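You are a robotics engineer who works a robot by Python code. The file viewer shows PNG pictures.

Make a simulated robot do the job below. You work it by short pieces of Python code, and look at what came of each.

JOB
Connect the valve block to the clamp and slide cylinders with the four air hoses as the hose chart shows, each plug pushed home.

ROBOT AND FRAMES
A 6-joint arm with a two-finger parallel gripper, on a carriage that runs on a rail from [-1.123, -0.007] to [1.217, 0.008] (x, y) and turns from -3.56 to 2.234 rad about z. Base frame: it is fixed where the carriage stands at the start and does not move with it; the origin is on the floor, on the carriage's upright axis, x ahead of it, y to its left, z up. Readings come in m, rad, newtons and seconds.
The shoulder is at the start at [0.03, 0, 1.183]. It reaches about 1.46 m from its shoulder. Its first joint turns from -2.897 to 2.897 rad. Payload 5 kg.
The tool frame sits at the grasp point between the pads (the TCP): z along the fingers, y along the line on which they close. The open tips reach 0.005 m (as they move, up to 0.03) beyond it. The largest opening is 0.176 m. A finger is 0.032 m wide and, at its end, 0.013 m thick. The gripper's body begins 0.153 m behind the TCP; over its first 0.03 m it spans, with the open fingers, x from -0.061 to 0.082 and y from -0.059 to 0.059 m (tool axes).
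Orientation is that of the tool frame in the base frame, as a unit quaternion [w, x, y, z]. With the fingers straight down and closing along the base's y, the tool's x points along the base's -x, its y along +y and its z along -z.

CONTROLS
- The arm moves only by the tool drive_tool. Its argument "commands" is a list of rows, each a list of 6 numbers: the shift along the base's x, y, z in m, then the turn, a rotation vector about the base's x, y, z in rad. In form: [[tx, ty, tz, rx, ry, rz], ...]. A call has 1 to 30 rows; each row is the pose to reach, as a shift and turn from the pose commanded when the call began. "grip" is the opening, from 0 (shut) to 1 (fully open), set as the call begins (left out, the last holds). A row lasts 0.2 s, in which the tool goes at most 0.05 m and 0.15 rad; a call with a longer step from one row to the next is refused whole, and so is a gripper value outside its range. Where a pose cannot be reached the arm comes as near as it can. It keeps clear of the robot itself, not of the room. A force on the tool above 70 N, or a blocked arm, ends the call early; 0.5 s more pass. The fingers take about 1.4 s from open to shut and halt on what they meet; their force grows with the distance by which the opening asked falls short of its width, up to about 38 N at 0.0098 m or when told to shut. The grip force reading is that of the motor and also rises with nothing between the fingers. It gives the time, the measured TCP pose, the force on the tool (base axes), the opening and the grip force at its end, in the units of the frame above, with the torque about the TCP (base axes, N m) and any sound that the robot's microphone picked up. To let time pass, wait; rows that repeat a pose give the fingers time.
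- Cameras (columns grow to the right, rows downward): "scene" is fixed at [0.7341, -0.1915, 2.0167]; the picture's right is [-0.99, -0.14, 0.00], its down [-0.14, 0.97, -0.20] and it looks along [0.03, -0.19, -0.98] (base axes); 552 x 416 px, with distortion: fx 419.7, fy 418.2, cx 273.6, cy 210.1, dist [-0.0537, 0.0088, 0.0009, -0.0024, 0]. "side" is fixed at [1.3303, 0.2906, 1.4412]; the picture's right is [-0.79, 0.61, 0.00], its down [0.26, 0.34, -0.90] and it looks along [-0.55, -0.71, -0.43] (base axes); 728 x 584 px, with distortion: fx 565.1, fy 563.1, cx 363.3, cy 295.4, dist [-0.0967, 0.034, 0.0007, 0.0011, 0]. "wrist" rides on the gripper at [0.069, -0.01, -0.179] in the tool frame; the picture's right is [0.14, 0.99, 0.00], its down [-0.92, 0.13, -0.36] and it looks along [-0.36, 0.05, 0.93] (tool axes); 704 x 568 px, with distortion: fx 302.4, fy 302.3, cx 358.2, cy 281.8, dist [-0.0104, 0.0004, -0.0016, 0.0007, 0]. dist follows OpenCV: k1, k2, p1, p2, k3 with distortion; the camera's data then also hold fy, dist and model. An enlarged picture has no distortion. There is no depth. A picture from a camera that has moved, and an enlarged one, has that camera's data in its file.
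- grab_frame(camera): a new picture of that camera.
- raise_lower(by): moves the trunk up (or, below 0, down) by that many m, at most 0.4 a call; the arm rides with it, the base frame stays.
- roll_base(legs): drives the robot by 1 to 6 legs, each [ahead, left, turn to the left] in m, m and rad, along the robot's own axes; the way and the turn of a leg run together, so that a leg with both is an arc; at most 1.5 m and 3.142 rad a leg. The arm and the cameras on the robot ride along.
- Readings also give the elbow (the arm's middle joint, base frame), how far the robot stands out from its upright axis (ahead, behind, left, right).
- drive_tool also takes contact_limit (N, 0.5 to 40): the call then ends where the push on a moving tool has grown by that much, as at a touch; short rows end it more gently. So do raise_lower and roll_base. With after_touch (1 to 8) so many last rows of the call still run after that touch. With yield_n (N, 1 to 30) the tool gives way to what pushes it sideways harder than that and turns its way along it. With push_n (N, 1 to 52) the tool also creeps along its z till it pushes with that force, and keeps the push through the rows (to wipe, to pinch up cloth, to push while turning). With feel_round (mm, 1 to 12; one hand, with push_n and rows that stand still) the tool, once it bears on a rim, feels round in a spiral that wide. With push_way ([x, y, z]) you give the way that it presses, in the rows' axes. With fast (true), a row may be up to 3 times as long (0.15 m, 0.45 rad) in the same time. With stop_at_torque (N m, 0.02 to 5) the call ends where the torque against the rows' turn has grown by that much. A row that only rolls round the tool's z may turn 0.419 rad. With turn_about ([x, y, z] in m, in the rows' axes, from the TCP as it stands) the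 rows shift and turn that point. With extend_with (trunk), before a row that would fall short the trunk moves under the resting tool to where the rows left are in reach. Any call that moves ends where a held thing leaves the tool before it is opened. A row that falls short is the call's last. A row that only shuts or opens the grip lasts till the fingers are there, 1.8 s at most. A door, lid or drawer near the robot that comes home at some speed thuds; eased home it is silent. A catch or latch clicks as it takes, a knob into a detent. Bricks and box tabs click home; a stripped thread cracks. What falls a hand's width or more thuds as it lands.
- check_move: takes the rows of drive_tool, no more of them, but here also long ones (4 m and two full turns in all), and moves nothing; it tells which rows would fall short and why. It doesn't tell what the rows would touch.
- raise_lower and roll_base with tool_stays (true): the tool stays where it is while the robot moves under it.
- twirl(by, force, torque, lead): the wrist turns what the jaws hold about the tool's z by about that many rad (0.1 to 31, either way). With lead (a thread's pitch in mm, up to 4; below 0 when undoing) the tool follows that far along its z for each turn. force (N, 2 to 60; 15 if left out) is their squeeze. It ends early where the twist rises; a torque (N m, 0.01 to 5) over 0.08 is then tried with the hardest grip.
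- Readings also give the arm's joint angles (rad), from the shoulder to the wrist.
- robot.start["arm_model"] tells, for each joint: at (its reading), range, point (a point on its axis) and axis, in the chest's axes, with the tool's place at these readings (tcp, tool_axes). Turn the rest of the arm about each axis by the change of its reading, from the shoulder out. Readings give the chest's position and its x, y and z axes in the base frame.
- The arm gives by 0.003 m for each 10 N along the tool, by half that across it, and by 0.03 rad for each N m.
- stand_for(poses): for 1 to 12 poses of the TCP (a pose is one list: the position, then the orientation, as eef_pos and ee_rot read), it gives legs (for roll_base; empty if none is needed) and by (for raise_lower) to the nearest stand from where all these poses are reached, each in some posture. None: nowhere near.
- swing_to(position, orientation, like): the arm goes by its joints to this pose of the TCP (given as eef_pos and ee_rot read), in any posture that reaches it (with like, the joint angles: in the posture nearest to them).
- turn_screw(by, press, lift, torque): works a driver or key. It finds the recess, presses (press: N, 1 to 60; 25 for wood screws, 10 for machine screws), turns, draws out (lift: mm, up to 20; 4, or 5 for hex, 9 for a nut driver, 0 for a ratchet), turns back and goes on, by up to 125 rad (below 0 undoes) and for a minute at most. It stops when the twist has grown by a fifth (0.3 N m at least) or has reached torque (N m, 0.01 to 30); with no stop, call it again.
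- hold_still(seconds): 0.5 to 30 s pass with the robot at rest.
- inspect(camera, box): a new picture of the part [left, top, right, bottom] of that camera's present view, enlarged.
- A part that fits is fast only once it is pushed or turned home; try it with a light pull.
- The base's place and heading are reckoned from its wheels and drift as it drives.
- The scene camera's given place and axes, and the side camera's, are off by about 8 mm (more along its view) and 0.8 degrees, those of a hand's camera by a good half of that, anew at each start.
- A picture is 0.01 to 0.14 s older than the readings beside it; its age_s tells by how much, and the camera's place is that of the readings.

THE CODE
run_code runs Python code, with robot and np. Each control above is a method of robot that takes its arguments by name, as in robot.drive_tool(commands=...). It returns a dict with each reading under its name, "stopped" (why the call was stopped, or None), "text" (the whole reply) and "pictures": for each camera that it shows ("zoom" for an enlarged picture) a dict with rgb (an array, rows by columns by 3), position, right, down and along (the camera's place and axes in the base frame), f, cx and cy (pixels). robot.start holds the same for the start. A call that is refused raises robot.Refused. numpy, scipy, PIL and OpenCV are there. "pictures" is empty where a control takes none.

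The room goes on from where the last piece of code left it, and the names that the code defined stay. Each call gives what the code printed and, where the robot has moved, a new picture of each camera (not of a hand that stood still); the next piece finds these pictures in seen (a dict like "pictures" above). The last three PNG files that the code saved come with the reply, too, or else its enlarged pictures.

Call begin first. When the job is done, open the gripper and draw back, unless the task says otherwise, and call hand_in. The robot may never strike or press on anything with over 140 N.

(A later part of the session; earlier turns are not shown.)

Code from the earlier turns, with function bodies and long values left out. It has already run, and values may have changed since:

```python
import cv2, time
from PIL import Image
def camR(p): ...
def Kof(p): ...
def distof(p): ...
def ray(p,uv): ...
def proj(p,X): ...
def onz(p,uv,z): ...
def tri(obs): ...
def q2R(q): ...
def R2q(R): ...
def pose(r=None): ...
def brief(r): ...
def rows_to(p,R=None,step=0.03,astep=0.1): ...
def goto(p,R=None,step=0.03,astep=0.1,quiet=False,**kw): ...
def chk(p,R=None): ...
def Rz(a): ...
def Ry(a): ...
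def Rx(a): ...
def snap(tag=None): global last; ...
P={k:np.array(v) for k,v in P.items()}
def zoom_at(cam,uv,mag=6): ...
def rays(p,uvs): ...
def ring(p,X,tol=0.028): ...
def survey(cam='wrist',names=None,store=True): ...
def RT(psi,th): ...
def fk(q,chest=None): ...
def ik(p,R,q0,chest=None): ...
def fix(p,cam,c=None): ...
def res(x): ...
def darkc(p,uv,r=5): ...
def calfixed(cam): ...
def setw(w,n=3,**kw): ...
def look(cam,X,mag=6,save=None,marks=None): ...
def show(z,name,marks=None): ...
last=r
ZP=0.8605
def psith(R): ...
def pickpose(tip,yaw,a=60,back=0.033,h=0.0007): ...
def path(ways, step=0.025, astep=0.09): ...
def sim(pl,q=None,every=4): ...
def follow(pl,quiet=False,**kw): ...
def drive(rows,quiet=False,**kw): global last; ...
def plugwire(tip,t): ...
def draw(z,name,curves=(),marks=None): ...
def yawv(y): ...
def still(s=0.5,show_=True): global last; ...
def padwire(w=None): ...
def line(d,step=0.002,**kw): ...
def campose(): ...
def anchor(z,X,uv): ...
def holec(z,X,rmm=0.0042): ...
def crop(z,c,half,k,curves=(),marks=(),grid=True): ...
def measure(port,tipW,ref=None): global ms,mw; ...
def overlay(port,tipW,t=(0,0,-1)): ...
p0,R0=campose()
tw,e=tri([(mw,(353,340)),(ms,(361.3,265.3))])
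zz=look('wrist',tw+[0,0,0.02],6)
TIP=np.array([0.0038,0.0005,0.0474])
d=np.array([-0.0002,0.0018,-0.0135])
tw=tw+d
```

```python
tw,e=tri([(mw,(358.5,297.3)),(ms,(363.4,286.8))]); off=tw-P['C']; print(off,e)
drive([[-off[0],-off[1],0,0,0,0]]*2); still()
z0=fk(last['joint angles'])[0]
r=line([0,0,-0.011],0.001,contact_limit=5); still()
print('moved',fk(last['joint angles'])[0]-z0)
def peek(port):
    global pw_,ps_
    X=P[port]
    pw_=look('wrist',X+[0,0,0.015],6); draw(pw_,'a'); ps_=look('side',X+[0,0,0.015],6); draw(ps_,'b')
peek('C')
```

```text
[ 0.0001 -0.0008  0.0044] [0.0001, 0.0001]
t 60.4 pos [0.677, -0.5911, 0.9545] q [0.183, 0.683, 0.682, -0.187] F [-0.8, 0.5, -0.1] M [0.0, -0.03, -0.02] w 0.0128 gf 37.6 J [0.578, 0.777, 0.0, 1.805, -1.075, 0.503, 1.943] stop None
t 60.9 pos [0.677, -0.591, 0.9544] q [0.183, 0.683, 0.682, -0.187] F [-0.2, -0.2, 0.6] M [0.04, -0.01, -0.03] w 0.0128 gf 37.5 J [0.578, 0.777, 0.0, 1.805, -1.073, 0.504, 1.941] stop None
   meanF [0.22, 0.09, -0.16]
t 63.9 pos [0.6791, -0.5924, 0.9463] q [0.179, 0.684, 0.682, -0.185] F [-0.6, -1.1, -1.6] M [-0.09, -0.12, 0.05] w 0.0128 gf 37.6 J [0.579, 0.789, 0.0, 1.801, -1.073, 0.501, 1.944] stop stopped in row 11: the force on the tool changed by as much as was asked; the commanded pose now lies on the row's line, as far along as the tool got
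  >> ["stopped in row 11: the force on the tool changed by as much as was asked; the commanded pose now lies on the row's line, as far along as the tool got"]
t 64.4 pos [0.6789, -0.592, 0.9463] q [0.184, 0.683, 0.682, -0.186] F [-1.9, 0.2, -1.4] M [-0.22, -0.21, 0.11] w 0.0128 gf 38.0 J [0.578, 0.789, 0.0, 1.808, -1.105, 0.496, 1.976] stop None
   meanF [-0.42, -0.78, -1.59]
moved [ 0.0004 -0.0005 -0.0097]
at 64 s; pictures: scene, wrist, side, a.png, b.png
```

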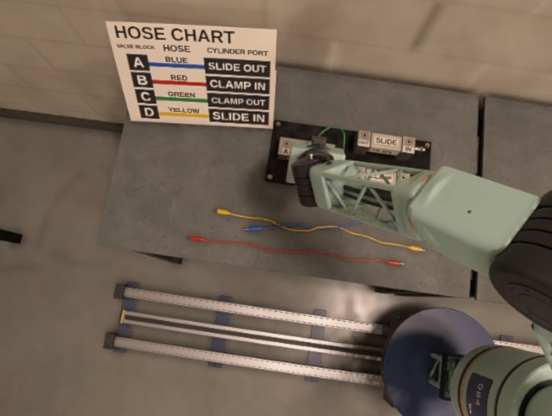

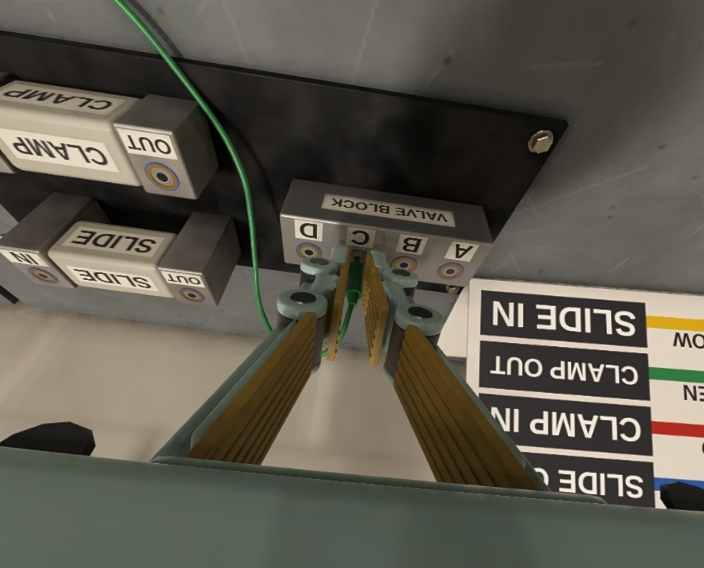

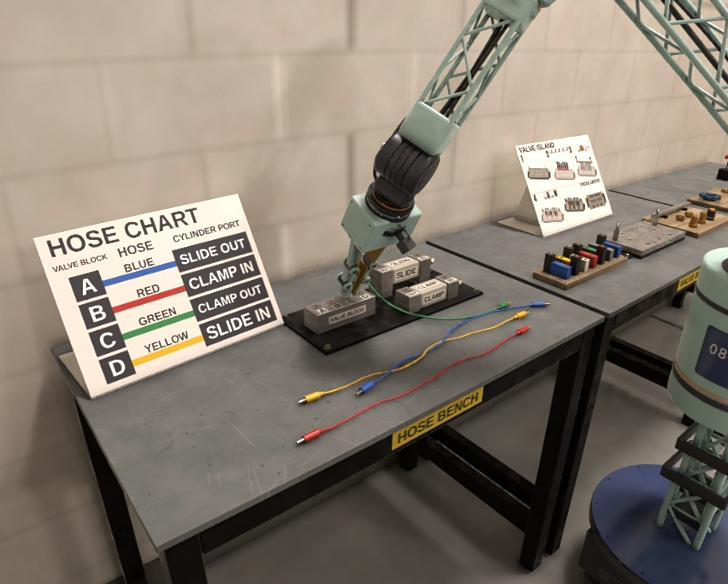

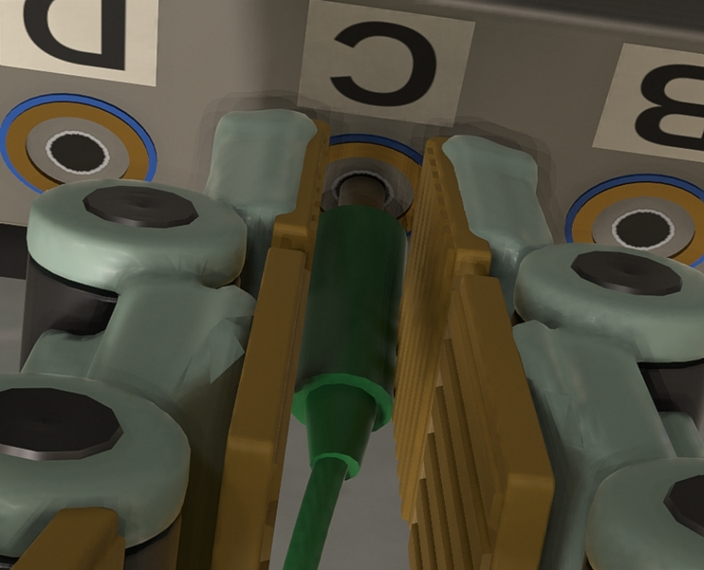

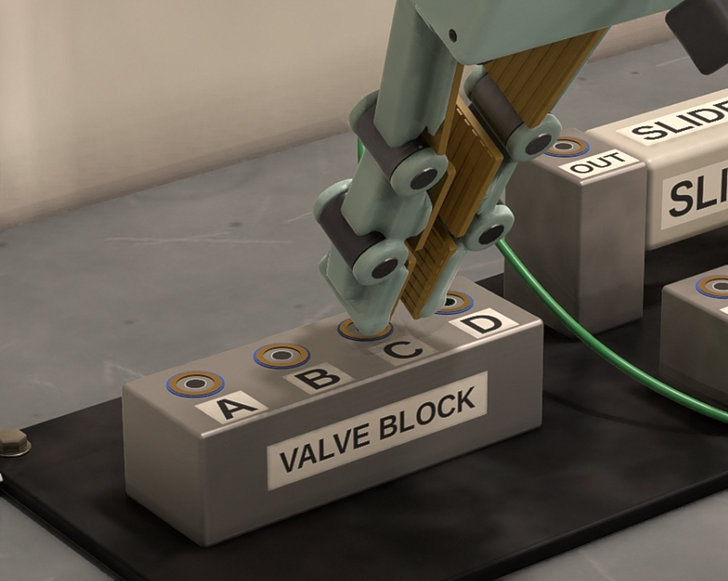

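```python
def meanF(r): 
    return np.array(r['mean force'] if 'mean force' in r else r['ft_force'])
def pushstep(dz,dxy=(0,0)):
    r=drive([[dxy[0],dxy[1],dz,0,0,0]]*4,quiet=True)
    f=fk(r['joint angles'])[0]; print('  d',(f-z0)*1000,'eef',r['eef_pos'],'F',meanF(r),'M',r['moment'],'w',r['width']); return meanF(r)
for i in range(7):
    F=pushstep(-0.0015)
    if F[2]>16 or np.linalg.norm(F[:2])>10: break
peek('C')
```

```text
>> ['mean force: [0.11, -0.17, 1.8]']
  d [ -0.3279  -0.325  -10.5508] eef [0.6768, -0.5912, 0.9457] F [ 0.11 -0.17  1.8 ] M [-0.16, -0.1, 0.05] w 0.0128
  >> ['mean force: [1.39, -0.18, 2.71]']
  d [ -0.0743  -0.5648 -11.2015] eef [0.6782, -0.5909, 0.945] F [ 1.39 -0.18  2.71] M [0.05, 0.04, -0.01] w 0.0128
  >> ['mean force: [1.58, -0.05, 4.53]']
  d [ -0.6819  -0.5601 -11.6694] eef [0.6774, -0.5921, 0.9428] F [ 1.58 -0.05  4.53] M [-0.22, -0.19, 0.1] w 0.0128
  >> ['mean force: [-0.41, -0.33, 6.16]']
  d [ -0.319   -0.3828 -12.3599] eef [0.6777, -0.5904, 0.9427] F [-0.41 -0.33  6.16] M [-0.11, 0.06, -0.05] w 0.0128
  >> ['mean force: [1.11, -0.35, 8.08]']
  d [  0.0594  -0.6673 -13.0733] eef [0.6779, -0.5907, 0.9422] F [ 1.11 -0.35  8.08] M [-0.23, -0.09, 0.02] w 0.0128
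  >> ['mean force: [-0.55, -0.15, 8.38]']
  d [ -0.1871   1.1367 -14.5541] eef [0.679, -0.5915, 0.9414] F [-0.55 -0.15  8.38] M [-0.4, -0.16, 0.06] w 0.0128
  >> ['mean force: [-0.38, -0.24, 10.12]']
  d [  0.4225  -0.3619 -13.575 ] eef [0.6795, -0.5917, 0.9411] F [-0.38 -0.24 10.12] M [-0.09, 0.12, -0.07] w 0.0128
at 71 s; pictures: scene, wrist, side, a.png, b.png
```

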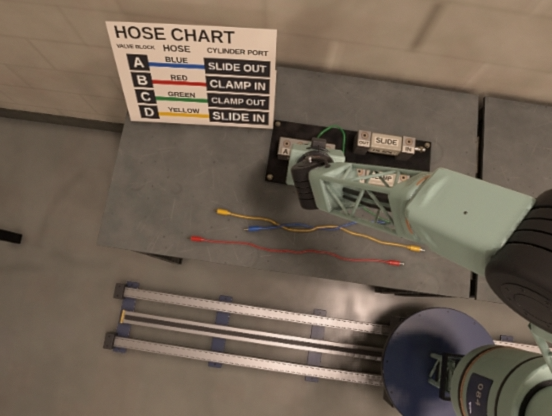

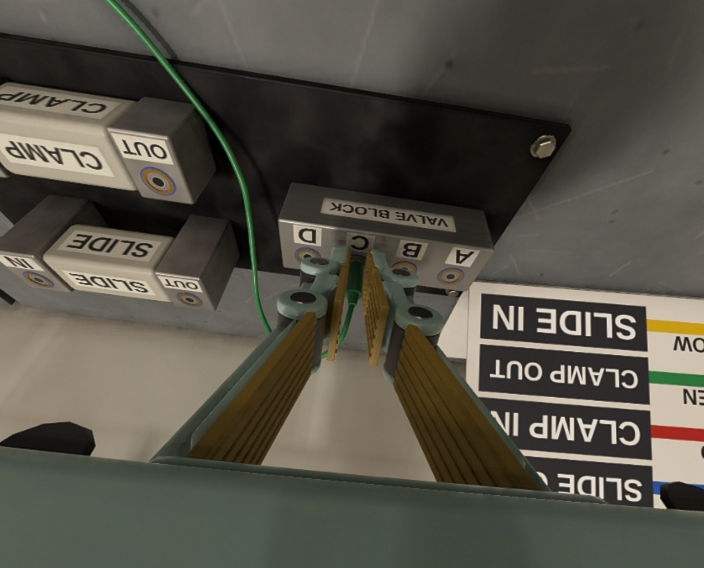

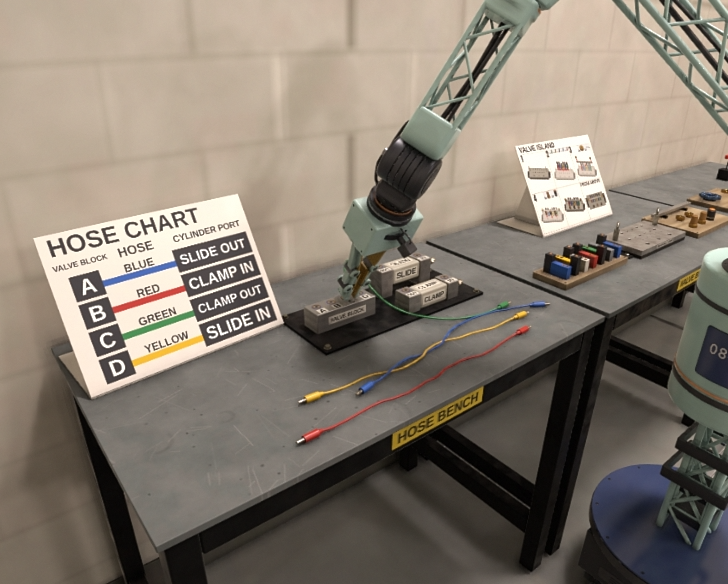

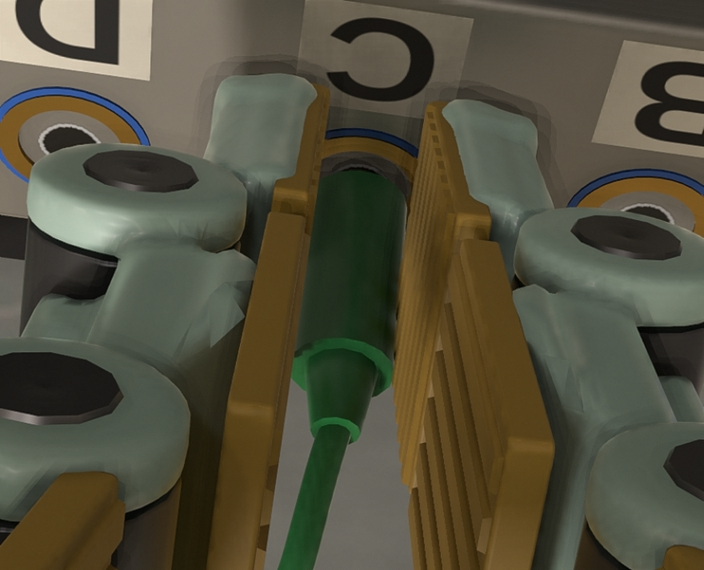

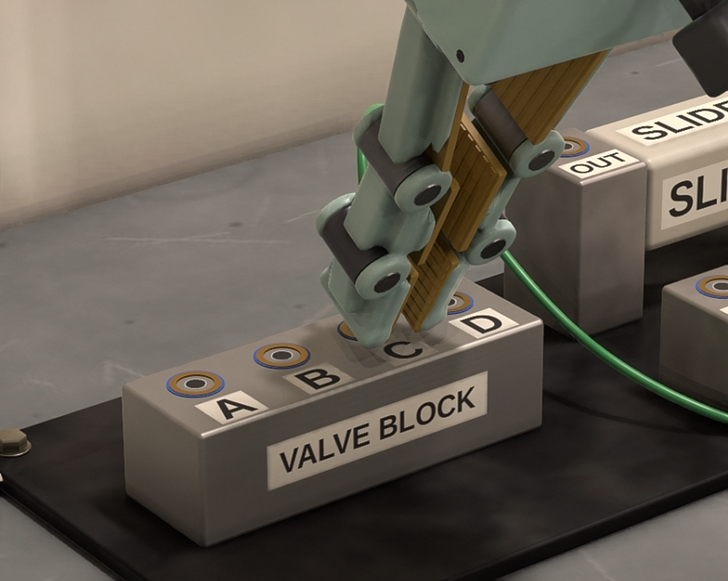

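```python
_drive=drive
def drive(rows,quiet=False,**kw):
    global last
    r=robot.drive_tool(commands=[[float(x) for x in row] for row in rows],**kw); last=r
    if not quiet: brief(r)
    extra=[l for l in r['text'].split('\n') if not any(l.startswith(k) for k in ['mean force','joints allow','time_s','eef_pos','ee_rot','ft_force','moment','width','grasp_force','joint angles','elbow','trunk','robot x','stands out','chest','at '])]
    if extra: print('  >>',extra)
    return r
for i in range(9):
    F=pushstep(-0.0015)
    if F[2]>21 or np.linalg.norm(F[:2])>10 or 'click' in last['text']: break
peek('C')
```

```text
d [  1.1212   0.582  -16.7548] eef [0.6782, -0.5904, 0.9384] F [-0.77 -0.6   8.91] M [-0.56, -0.25, 0.11] w 0.0128
  >> ['heard: snap']
  d [  1.5511   0.5386 -17.3903] eef [0.6785, -0.5908, 0.9364] F [-1.18  0.08  8.61] M [0.05, 0.22, -0.12] w 0.0128
  d [ -0.5169  -0.4241 -18.4177] eef [0.6786, -0.5911, 0.9363] F [-1.12 -0.5  13.37] M [-0.42, -0.05, 0.03] w 0.0128
  d [  0.3973   0.1469 -18.3516] eef [0.6785, -0.5911, 0.9362] F [-0.96 -0.95 13.89] M [-0.29, 0.04, -0.06] w 0.0128
  d [  0.6671  -0.6368 -18.2725] eef [0.6785, -0.591, 0.9361] F [-1.74 -0.27 18.51] M [-0.35, 0.03, -0.07] w 0.0128
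  d [  0.8655  -0.2324 -17.8189] eef [0.6786, -0.5909, 0.936] F [-2.32 -0.43 22.34] M [-0.47, 0.04, -0.07] w 0.0128
at 76 s; pictures: scene, wrist, side, a.png, b.png
```

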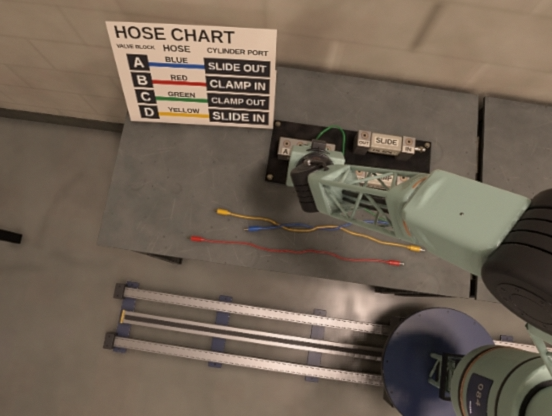

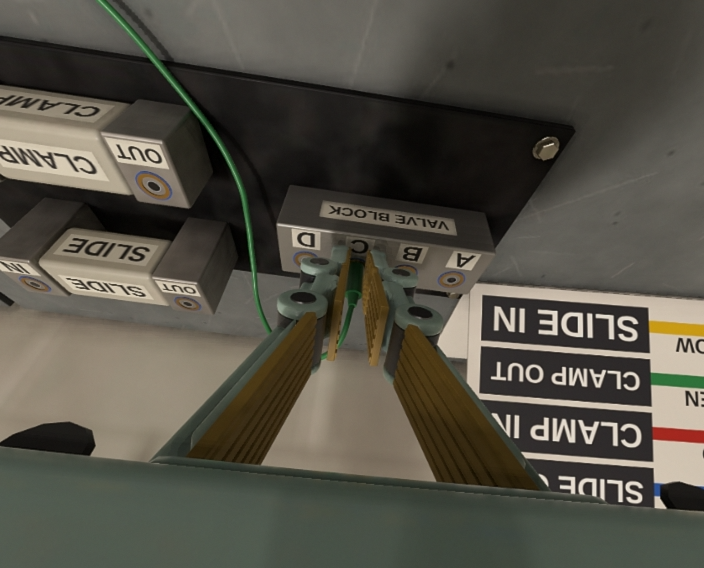

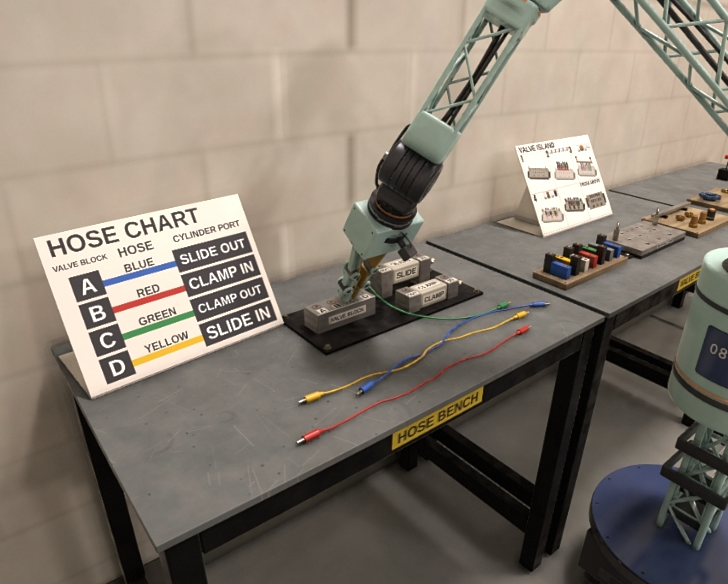

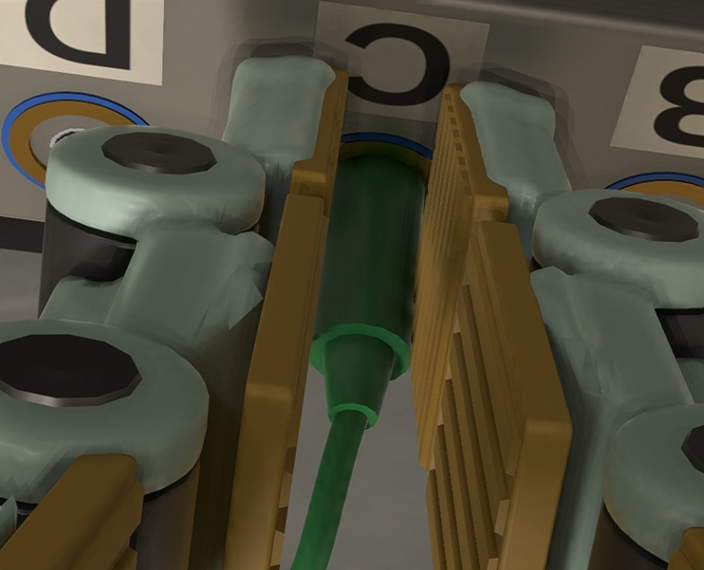

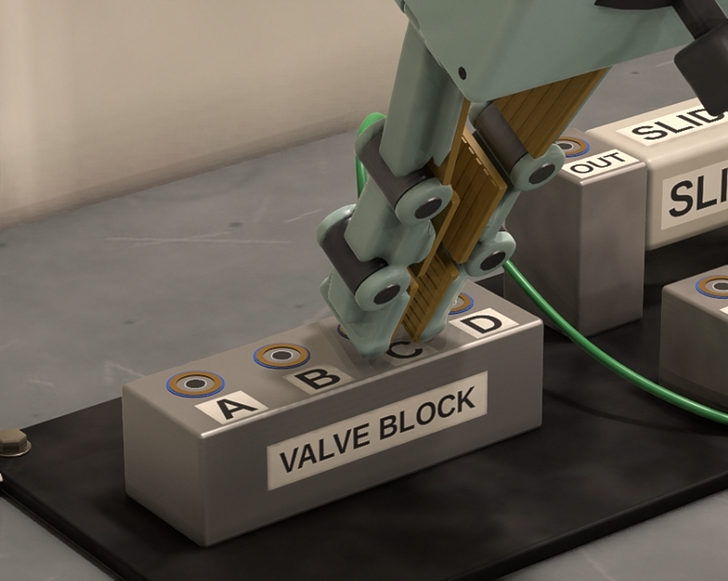

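```python
def unload_test():
    F=meanF(last)
    for i in range(10):
        if F[2]<-2.0: break
        F=pushstep(float(np.clip((F[2]+3)*0.00028,0.0005,0.004)))
    print('pull',F)
    pushstep(F[2]*0.0003)
unload_test()
setw(0.024,3)
def retreat(d=0.07):
    p0,R0=pose(); v=-R0[:,2]
    line(v*0.02,0.004,contact_limit=6,quiet=True); return line(v*(d-0.02),0.01)
retreat(0.09); still()
peek('C')
```

```text
d [  0.8668  -0.3756 -17.0786] eef [0.6785, -0.5911, 0.9362] F [-1.34 -0.88 13.36] M [-0.33, 0.04, -0.06] w 0.0128
  d [  0.0762  -0.8885 -16.9608] eef [0.6783, -0.5913, 0.9363] F [ 1.51 -0.73  3.47] M [-0.21, -0.13, 0.1] w 0.0128
  d [  0.0326  -0.6529 -16.9572] eef [0.6776, -0.5916, 0.936] F [ 2.86 -0.21  0.17] M [-0.1, -0.16, 0.1] w 0.0128
  d [  0.6136  -1.735  -15.6899] eef [0.678, -0.5919, 0.9364] F [ 1.2   0.11 -2.45] M [0.3, 0.1, -0.06] w 0.0128
pull [ 1.2   0.11 -2.45]
  d [  0.4457  -0.6511 -15.9482] eef [0.6777, -0.5913, 0.9362] F [ 0.26 -1.15 -0.45] M [-0.14, -0.1, 0.03] w 0.0128
t 81.9 pos [0.6769, -0.5916, 0.9367] q [0.184, 0.682, 0.683, -0.185] F [0.9, -0.2, -0.1] M [0.01, 0.01, 0.01] w 0.0238 gf 0.1 J [0.579, 0.798, 0.0, 1.813, -1.126, 0.487, 1.998] stop None
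t 85.2 pos [0.6778, -0.5451, 1.0158] q [0.184, 0.682, 0.683, -0.186] F [-0.1, -0.4, -0.3] M [0.01, 0.03, 0.01] w 0.0238 gf 0.0 J [0.527, 0.681, 0.0, 1.85, -0.988, 0.55, 1.888] stop None
t 85.7 pos [0.6777, -0.5453, 1.0156] q [0.184, 0.683, 0.683, -0.186] F [0.0, -0.3, -0.8] M [0.0, 0.04, 0.02] w 0.0238 gf 0.1 J [0.527, 0.681, 0.0, 1.85, -0.986, 0.552, 1.887] stop None
   meanF [-0.16, -0.11, -0.26]
at 86 s; pictures: scene, wrist, side, a.png, b.png
```

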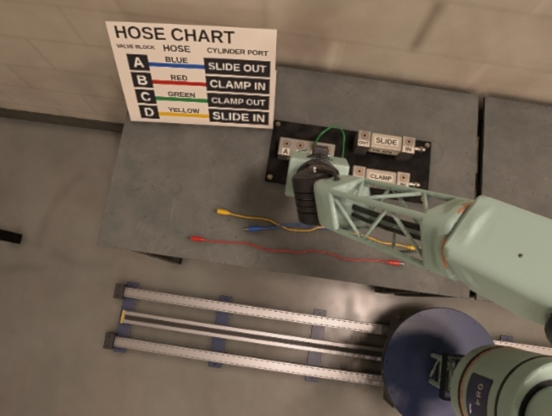

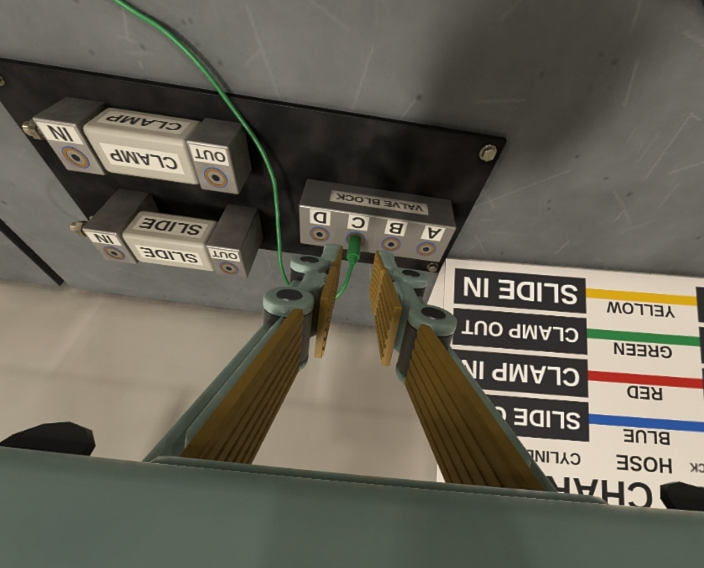

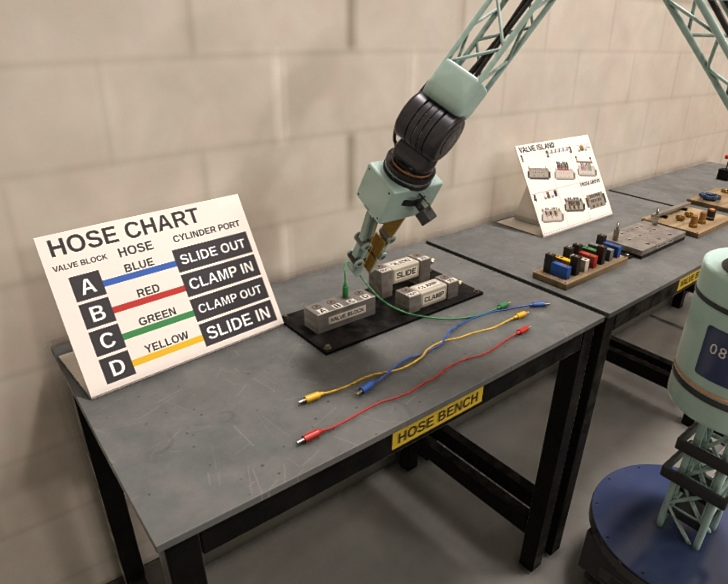

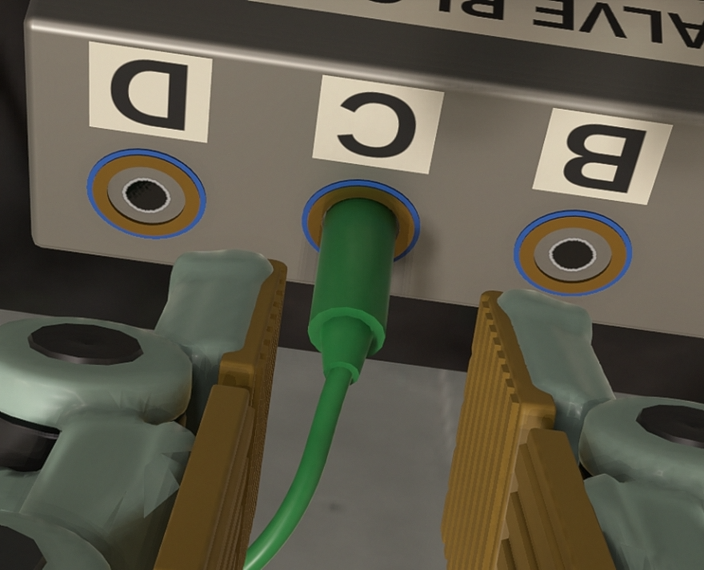

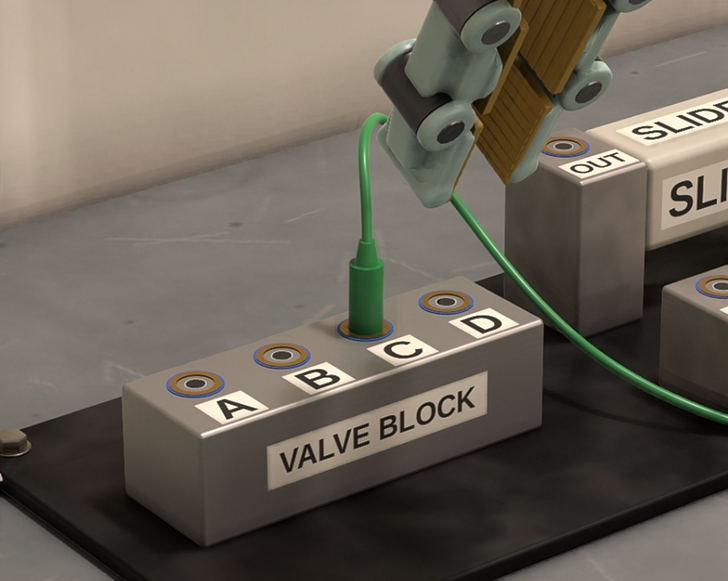

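```python
pl=path([[0.66,-0.47,1.06,-90,-20],[0.55,-0.43,1.06,-50,0],[0.40,-0.42,1.02,0,0]]); sim(pl,every=0)
follow(pl,grip=0.1/0.176); still()
zw=look('wrist',[0.36,-0.41,ZP],2.2,'a'); zd_=look('side',[0.36,-0.41,ZP],6,'b')
```

```text
ok True max step 0.17 end [ 0.8481  0.4346  0.      2.2564  0.0002  0.4506 -0.8482]
t 90.8 pos [0.3993, -0.4198, 1.0189] q [0.001, -0.002, 1.0, -0.001] F [-0.8, -0.4, -0.7] M [-0.06, 0.02, 0.02] w 0.0998 gf 0.1 J [0.848, 0.433, 0.0, 2.26, 0.0, 0.445, -0.852] stop None
t 91.3 pos [0.3995, -0.4199, 1.0188] q [0.0, -0.001, 1.0, -0.001] F [-0.9, -0.6, 0.1] M [-0.02, 0.0, -0.03] w 0.0998 gf 0.1 J [0.846, 0.435, 0.0, 2.258, -0.003, 0.447, -0.845] stop None
   meanF [0.11, 0.09, 0.06]
at 91 s; pictures: scene, wrist, side, a.png, b.png
```

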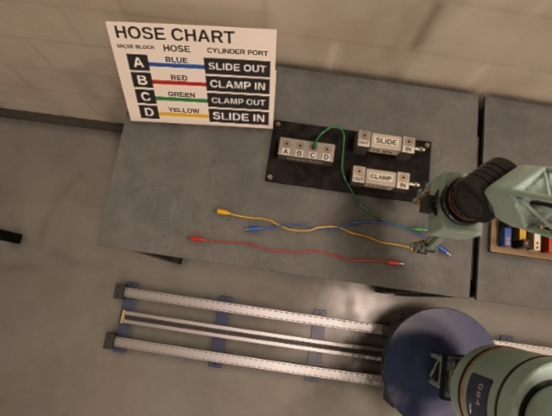

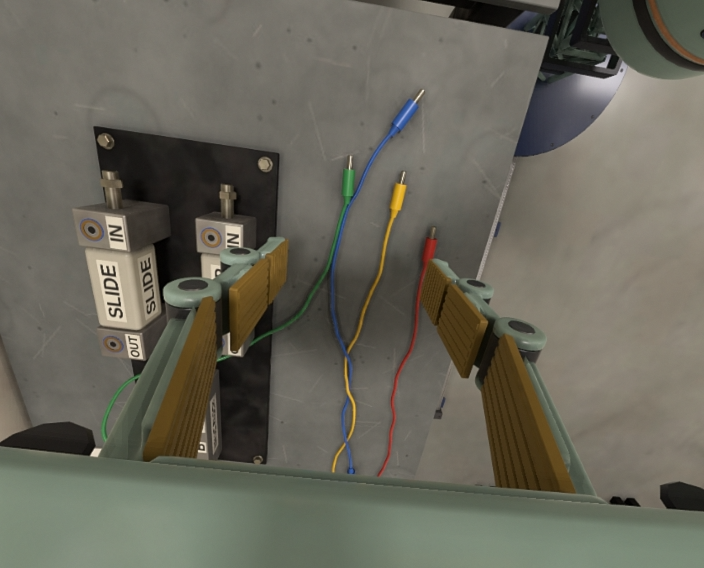

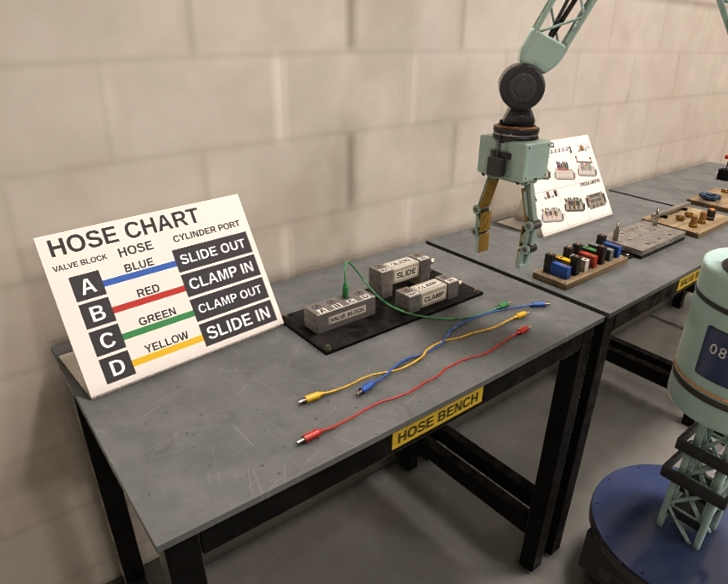

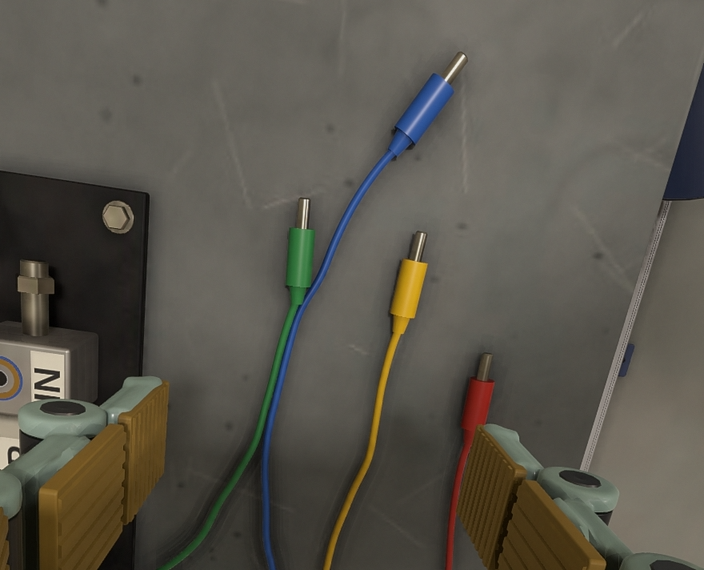

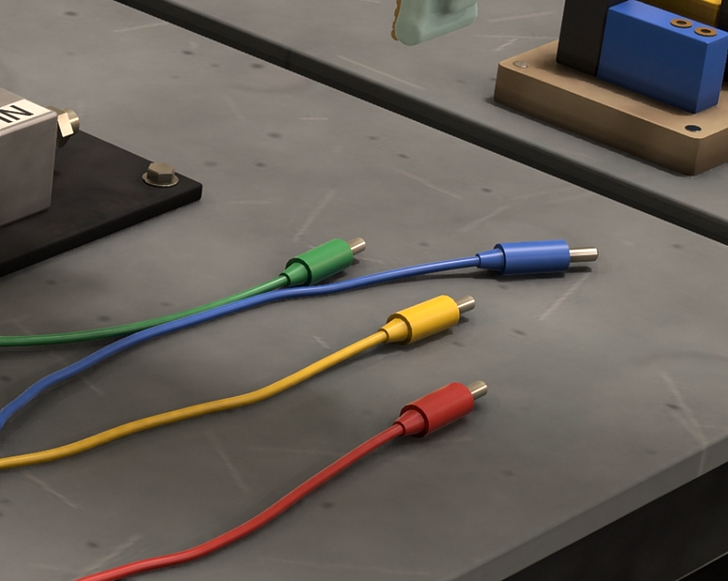

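```python
pl=path([[0.60,-0.38,1.03,0,0],[0.82,-0.37,0.96,15,0]]); sim(pl,every=0)
follow(pl,grip=0.034/0.176); still()
zw=look('wrist',[0.82,-0.37,ZP],4,'a'); zd_=look('side',[0.82,-0.37,ZP],6,'b')
```

```text
ok True max step 0.05 end [ 0.4377  0.8259  0.      1.5304  0.0001  0.7853 -0.6996]
t 95.6 pos [0.8213, -0.3698, 0.9585] q [-0.005, -0.131, 0.991, 0.002] F [0.4, 0.0, -0.5] M [0.06, -0.13, 0.0] w 0.0341 gf 0.0 J [0.436, 0.831, 0.0, 1.517, -0.002, 0.803, -0.698] stop None
t 96.1 pos [0.8223, -0.3695, 0.9606] q [0.0, -0.131, 0.991, 0.0] F [0.0, 0.2, 0.1] M [-0.01, 0.0, 0.0] w 0.0341 gf 0.1 J [0.438, 0.827, 0.0, 1.525, 0.002, 0.791, -0.702] stop None
   meanF [0.06, 0.27, -0.27]
at 96 s; pictures: scene, wrist, side, a.png, b.png
```

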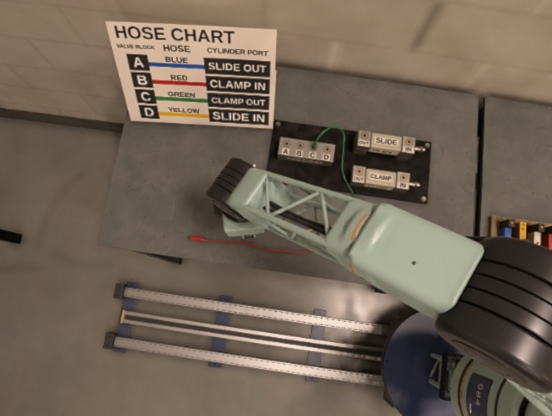

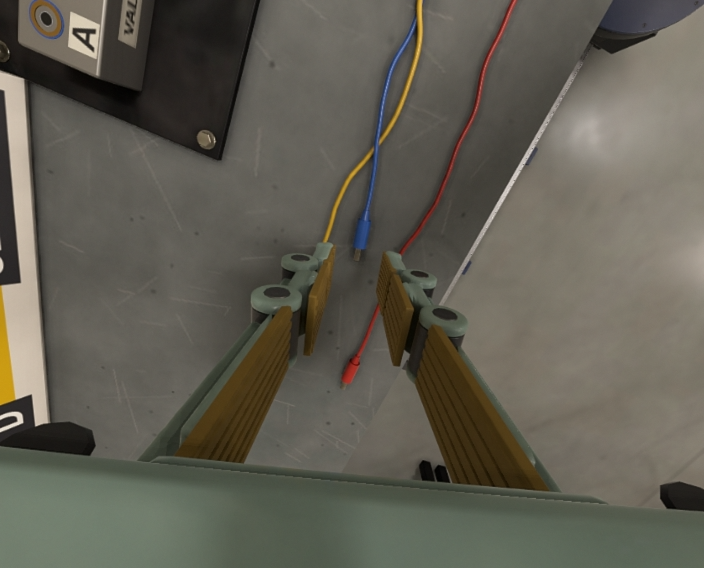

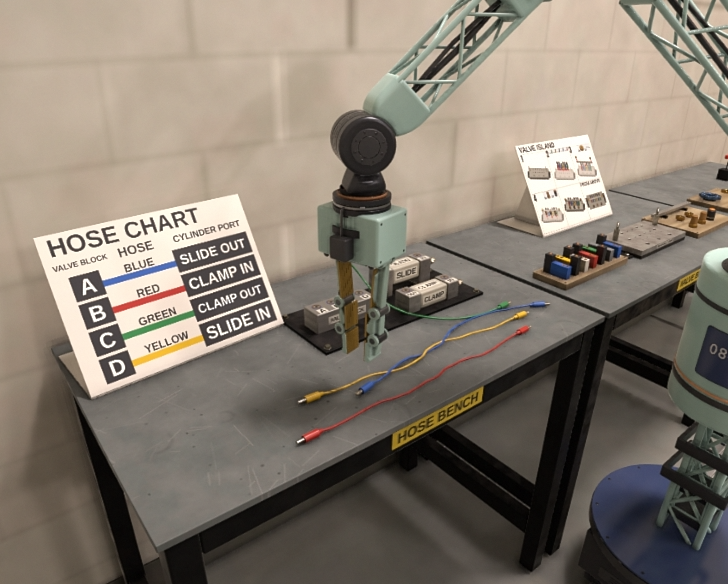

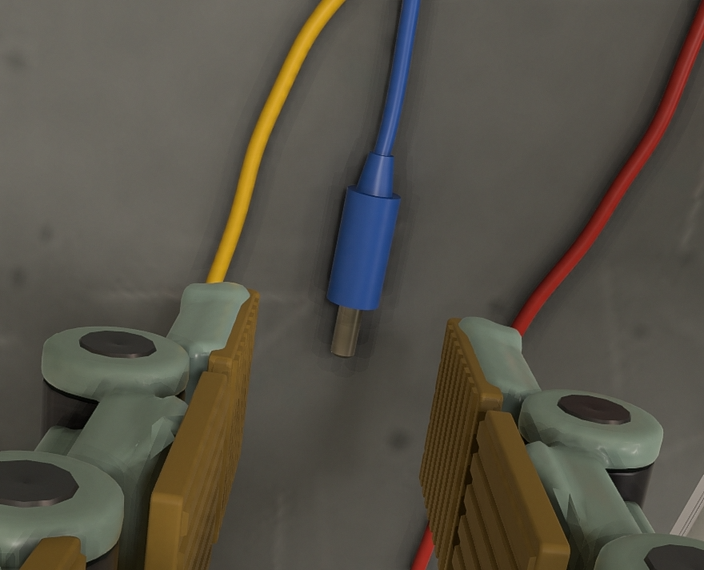

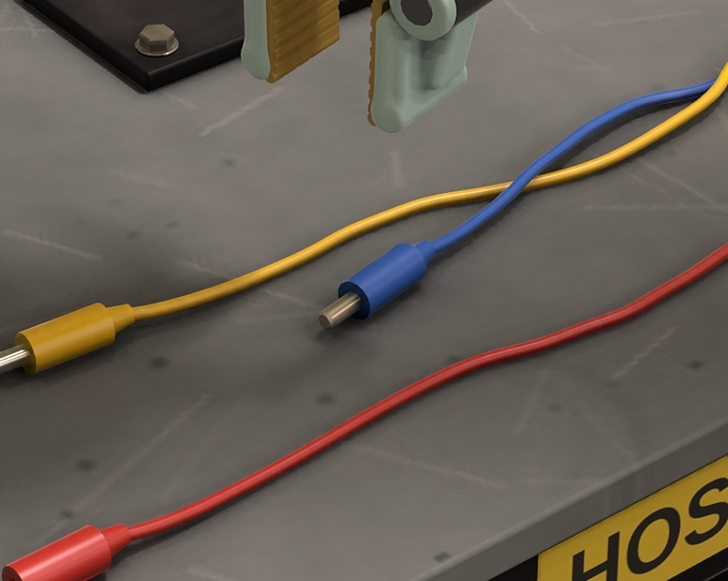

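```python
bt,e=tri([(zw,(343,354)),(zd_,(326,321))]); bn,e2=tri([(zw,(381,155)),(zd_,(434,247))]); print(bt,e,bn,e2)
bt=onz(zw,(343,354),ZP); bn=onz(zw,(381,155),ZP); yb=np.degrees(np.arctan2(*(bt-bn)[1::-1])); print(bt,bn,yb)
c=bt-0.023*yawv(yb); c[1]+=0.001
follow(path([[c[0],c[1],0.905,yb,0]]),grip=0.022/0.176); still()
zw=look('wrist',c,5); draw(zw,'a',padwire()); zd_=look('side',c,6,'b')
```

```text
[ 0.8372 -0.3647  0.8587] [0.0, 0.0] [ 0.7884 -0.375   0.8596] [0.0009, 0.0009]
[ 0.8366 -0.3649  0.8605] [ 0.789  -0.3757  0.8605] 12.710643997896694
t 97.1 pos [0.8129, -0.369, 0.9035] q [-0.002, -0.11, 0.994, 0.002] F [-0.4, 0.6, 0.4] M [0.0, -0.03, 0.02] w 0.022 gf 0.0 J [0.44, 0.878, 0.0, 1.559, -0.002, 0.712, -0.66] stop None
t 97.6 pos [0.8131, -0.3689, 0.9036] q [-0.002, -0.11, 0.994, 0.001] F [0.5, 0.1, -0.4] M [-0.03, -0.01, -0.02] w 0.022 gf 0.1 J [0.44, 0.878, 0.0, 1.559, -0.002, 0.71, -0.66] stop None
   meanF [0.06, -0.22, 0.29]
at 98 s; pictures: scene, wrist, side, a.png, b.png
```

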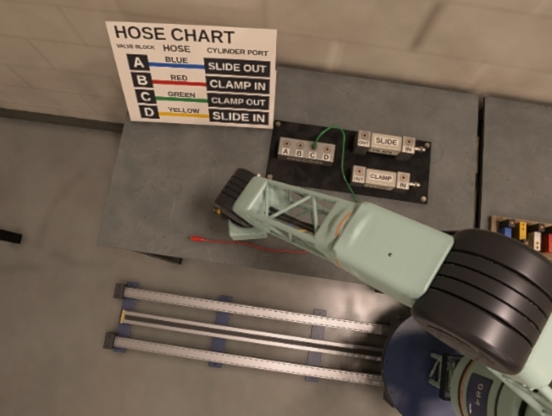

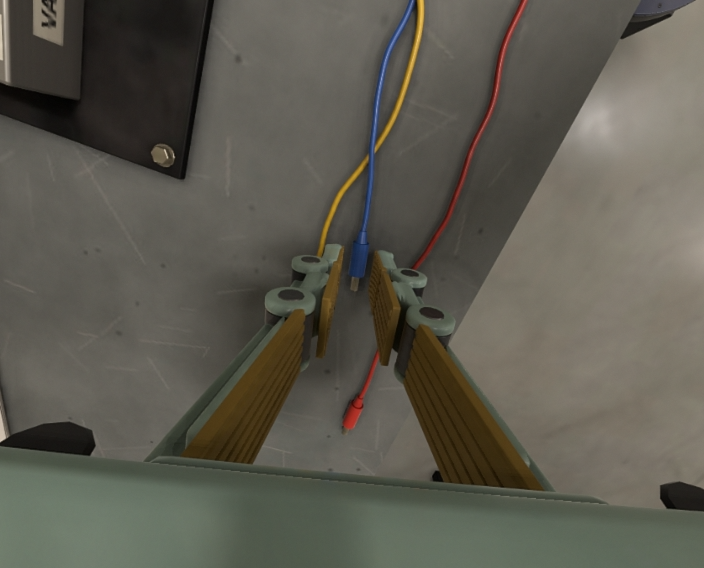

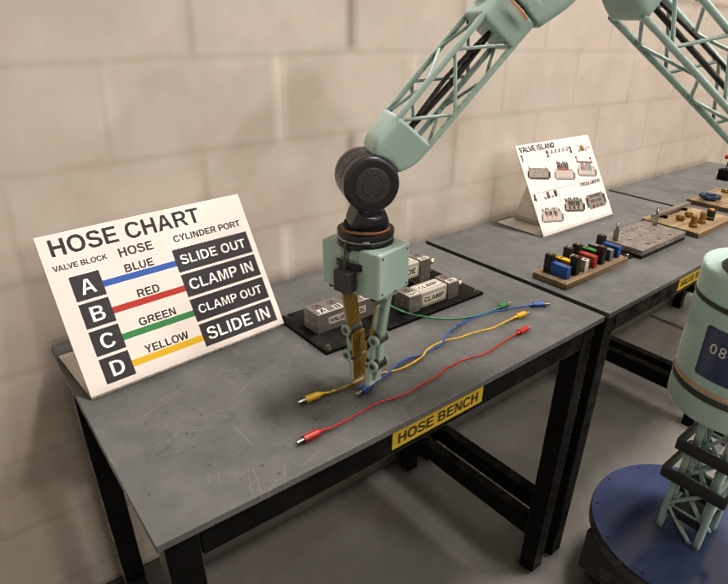

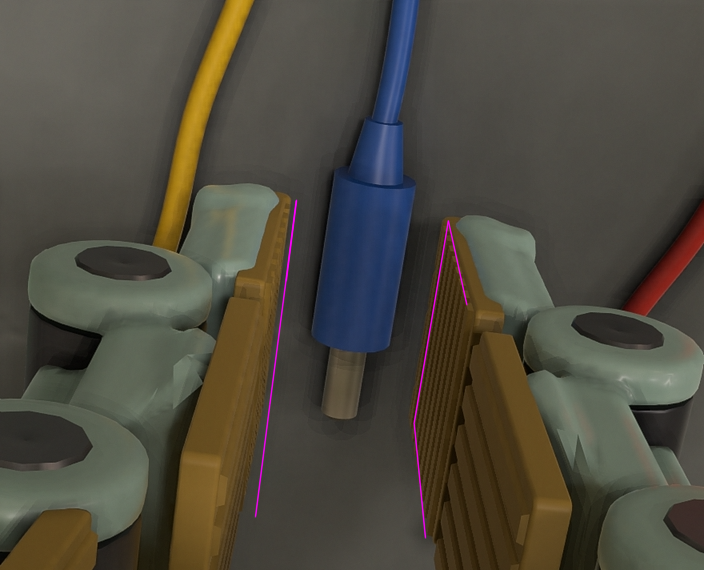

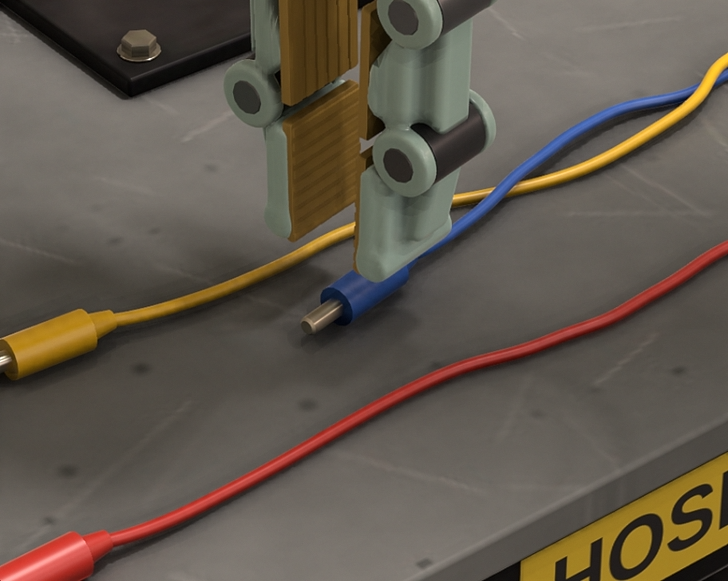

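```python
line([0.001,0,-0.0225],0.003,contact_limit=3)
drive([[0]*6]*2,grip=0.0); 
print(last['width'])
if 0.011<last['width']<0.0145:
    p0,_=pose()
    follow(path([[p0[0]-0.004,p0[1],0.92,yb,0],[0.803,-0.455,0.92,-10,0],[0.808,-0.457,0.890,-10,0]],step=0.012))
    line([0,0,-0.0095],0.002,contact_limit=3)
    setw(0.024,2)
    line([0,0,0.07],0.012); still()
zd_=look('side',[0.72,-0.42,ZP],3,'b')
```

```text
t 99.8 pos [0.8128, -0.3697, 0.8822] q [-0.002, -0.11, 0.994, 0.001] F [0.0, 0.3, -0.3] M [-0.05, -0.04, -0.02] w 0.022 gf 0.2 J [0.442, 0.902, 0.0, 1.562, -0.002, 0.684, -0.66] stop None
t 100.8 pos [0.8128, -0.3698, 0.8821] q [-0.002, -0.11, 0.994, 0.001] F [-0.4, 0.3, 0.7] M [-0.03, 0.0, -0.01] w 0.0131 gf 37.4 J [0.442, 0.902, 0.0, 1.562, -0.002, 0.682, -0.66] stop None
0.0131
t 104.3 pos [0.8091, -0.4573, 0.8894] q [-0.001, 0.088, 0.996, -0.002] F [-0.5, -0.5, -0.9] M [-0.05, -0.05, 0.03] w 0.0131 gf 37.6 J [0.529, 0.934, 0.0, 1.456, -0.009, 0.752, -0.346] stop None
t 106.1 pos [0.8086, -0.4556, 0.8821] q [-0.001, 0.088, 0.996, -0.002] F [-0.1, -0.5, 0.9] M [-0.01, 0.02, 0.04] w 0.0131 gf 38.0 J [0.529, 0.942, 0.0, 1.459, -0.009, 0.742, -0.346] stop stopped in row 5: the force on the tool changed by as much as was asked; the commanded pose now lies on the row's line, as far along as the tool got
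  >> ["stopped in row 5: the force on the tool changed by as much as was asked; the commanded pose now lies on the row's line, as far along as the tool got"]
t 106.8 pos [0.8087, -0.4561, 0.8819] q [-0.001, 0.088, 0.996, -0.002] F [-0.2, 0.3, -0.2] M [0.02, -0.01, 0.0] w 0.0238 gf 0.1 J [0.529, 0.942, 0.0, 1.457, -0.009, 0.742, -0.346] stop None
t 108.5 pos [0.8081, -0.4578, 0.9503] q [-0.001, 0.088, 0.996, -0.002] F [-0.4, -0.3, 0.1] M [0.04, 0.05, 0.02] w 0.0238 gf 0.0 J [0.529, 0.871, 0.0, 1.443, -0.007, 0.827, -0.347] stop None
t 109.0 pos [0.8079, -0.4577, 0.9519] q [-0.001, 0.088, 0.996, -0.002] F [0.1, 0.5, -0.3] M [-0.02, 0.03, 0.02] w 0.0238 gf 0.2 J [0.529, 0.871, 0.0, 1.443, -0.007, 0.829, -0.347] stop None
   meanF [0.11, 0.08, -0.15]
at 109 s; pictures: scene, wrist, side, b.png
```

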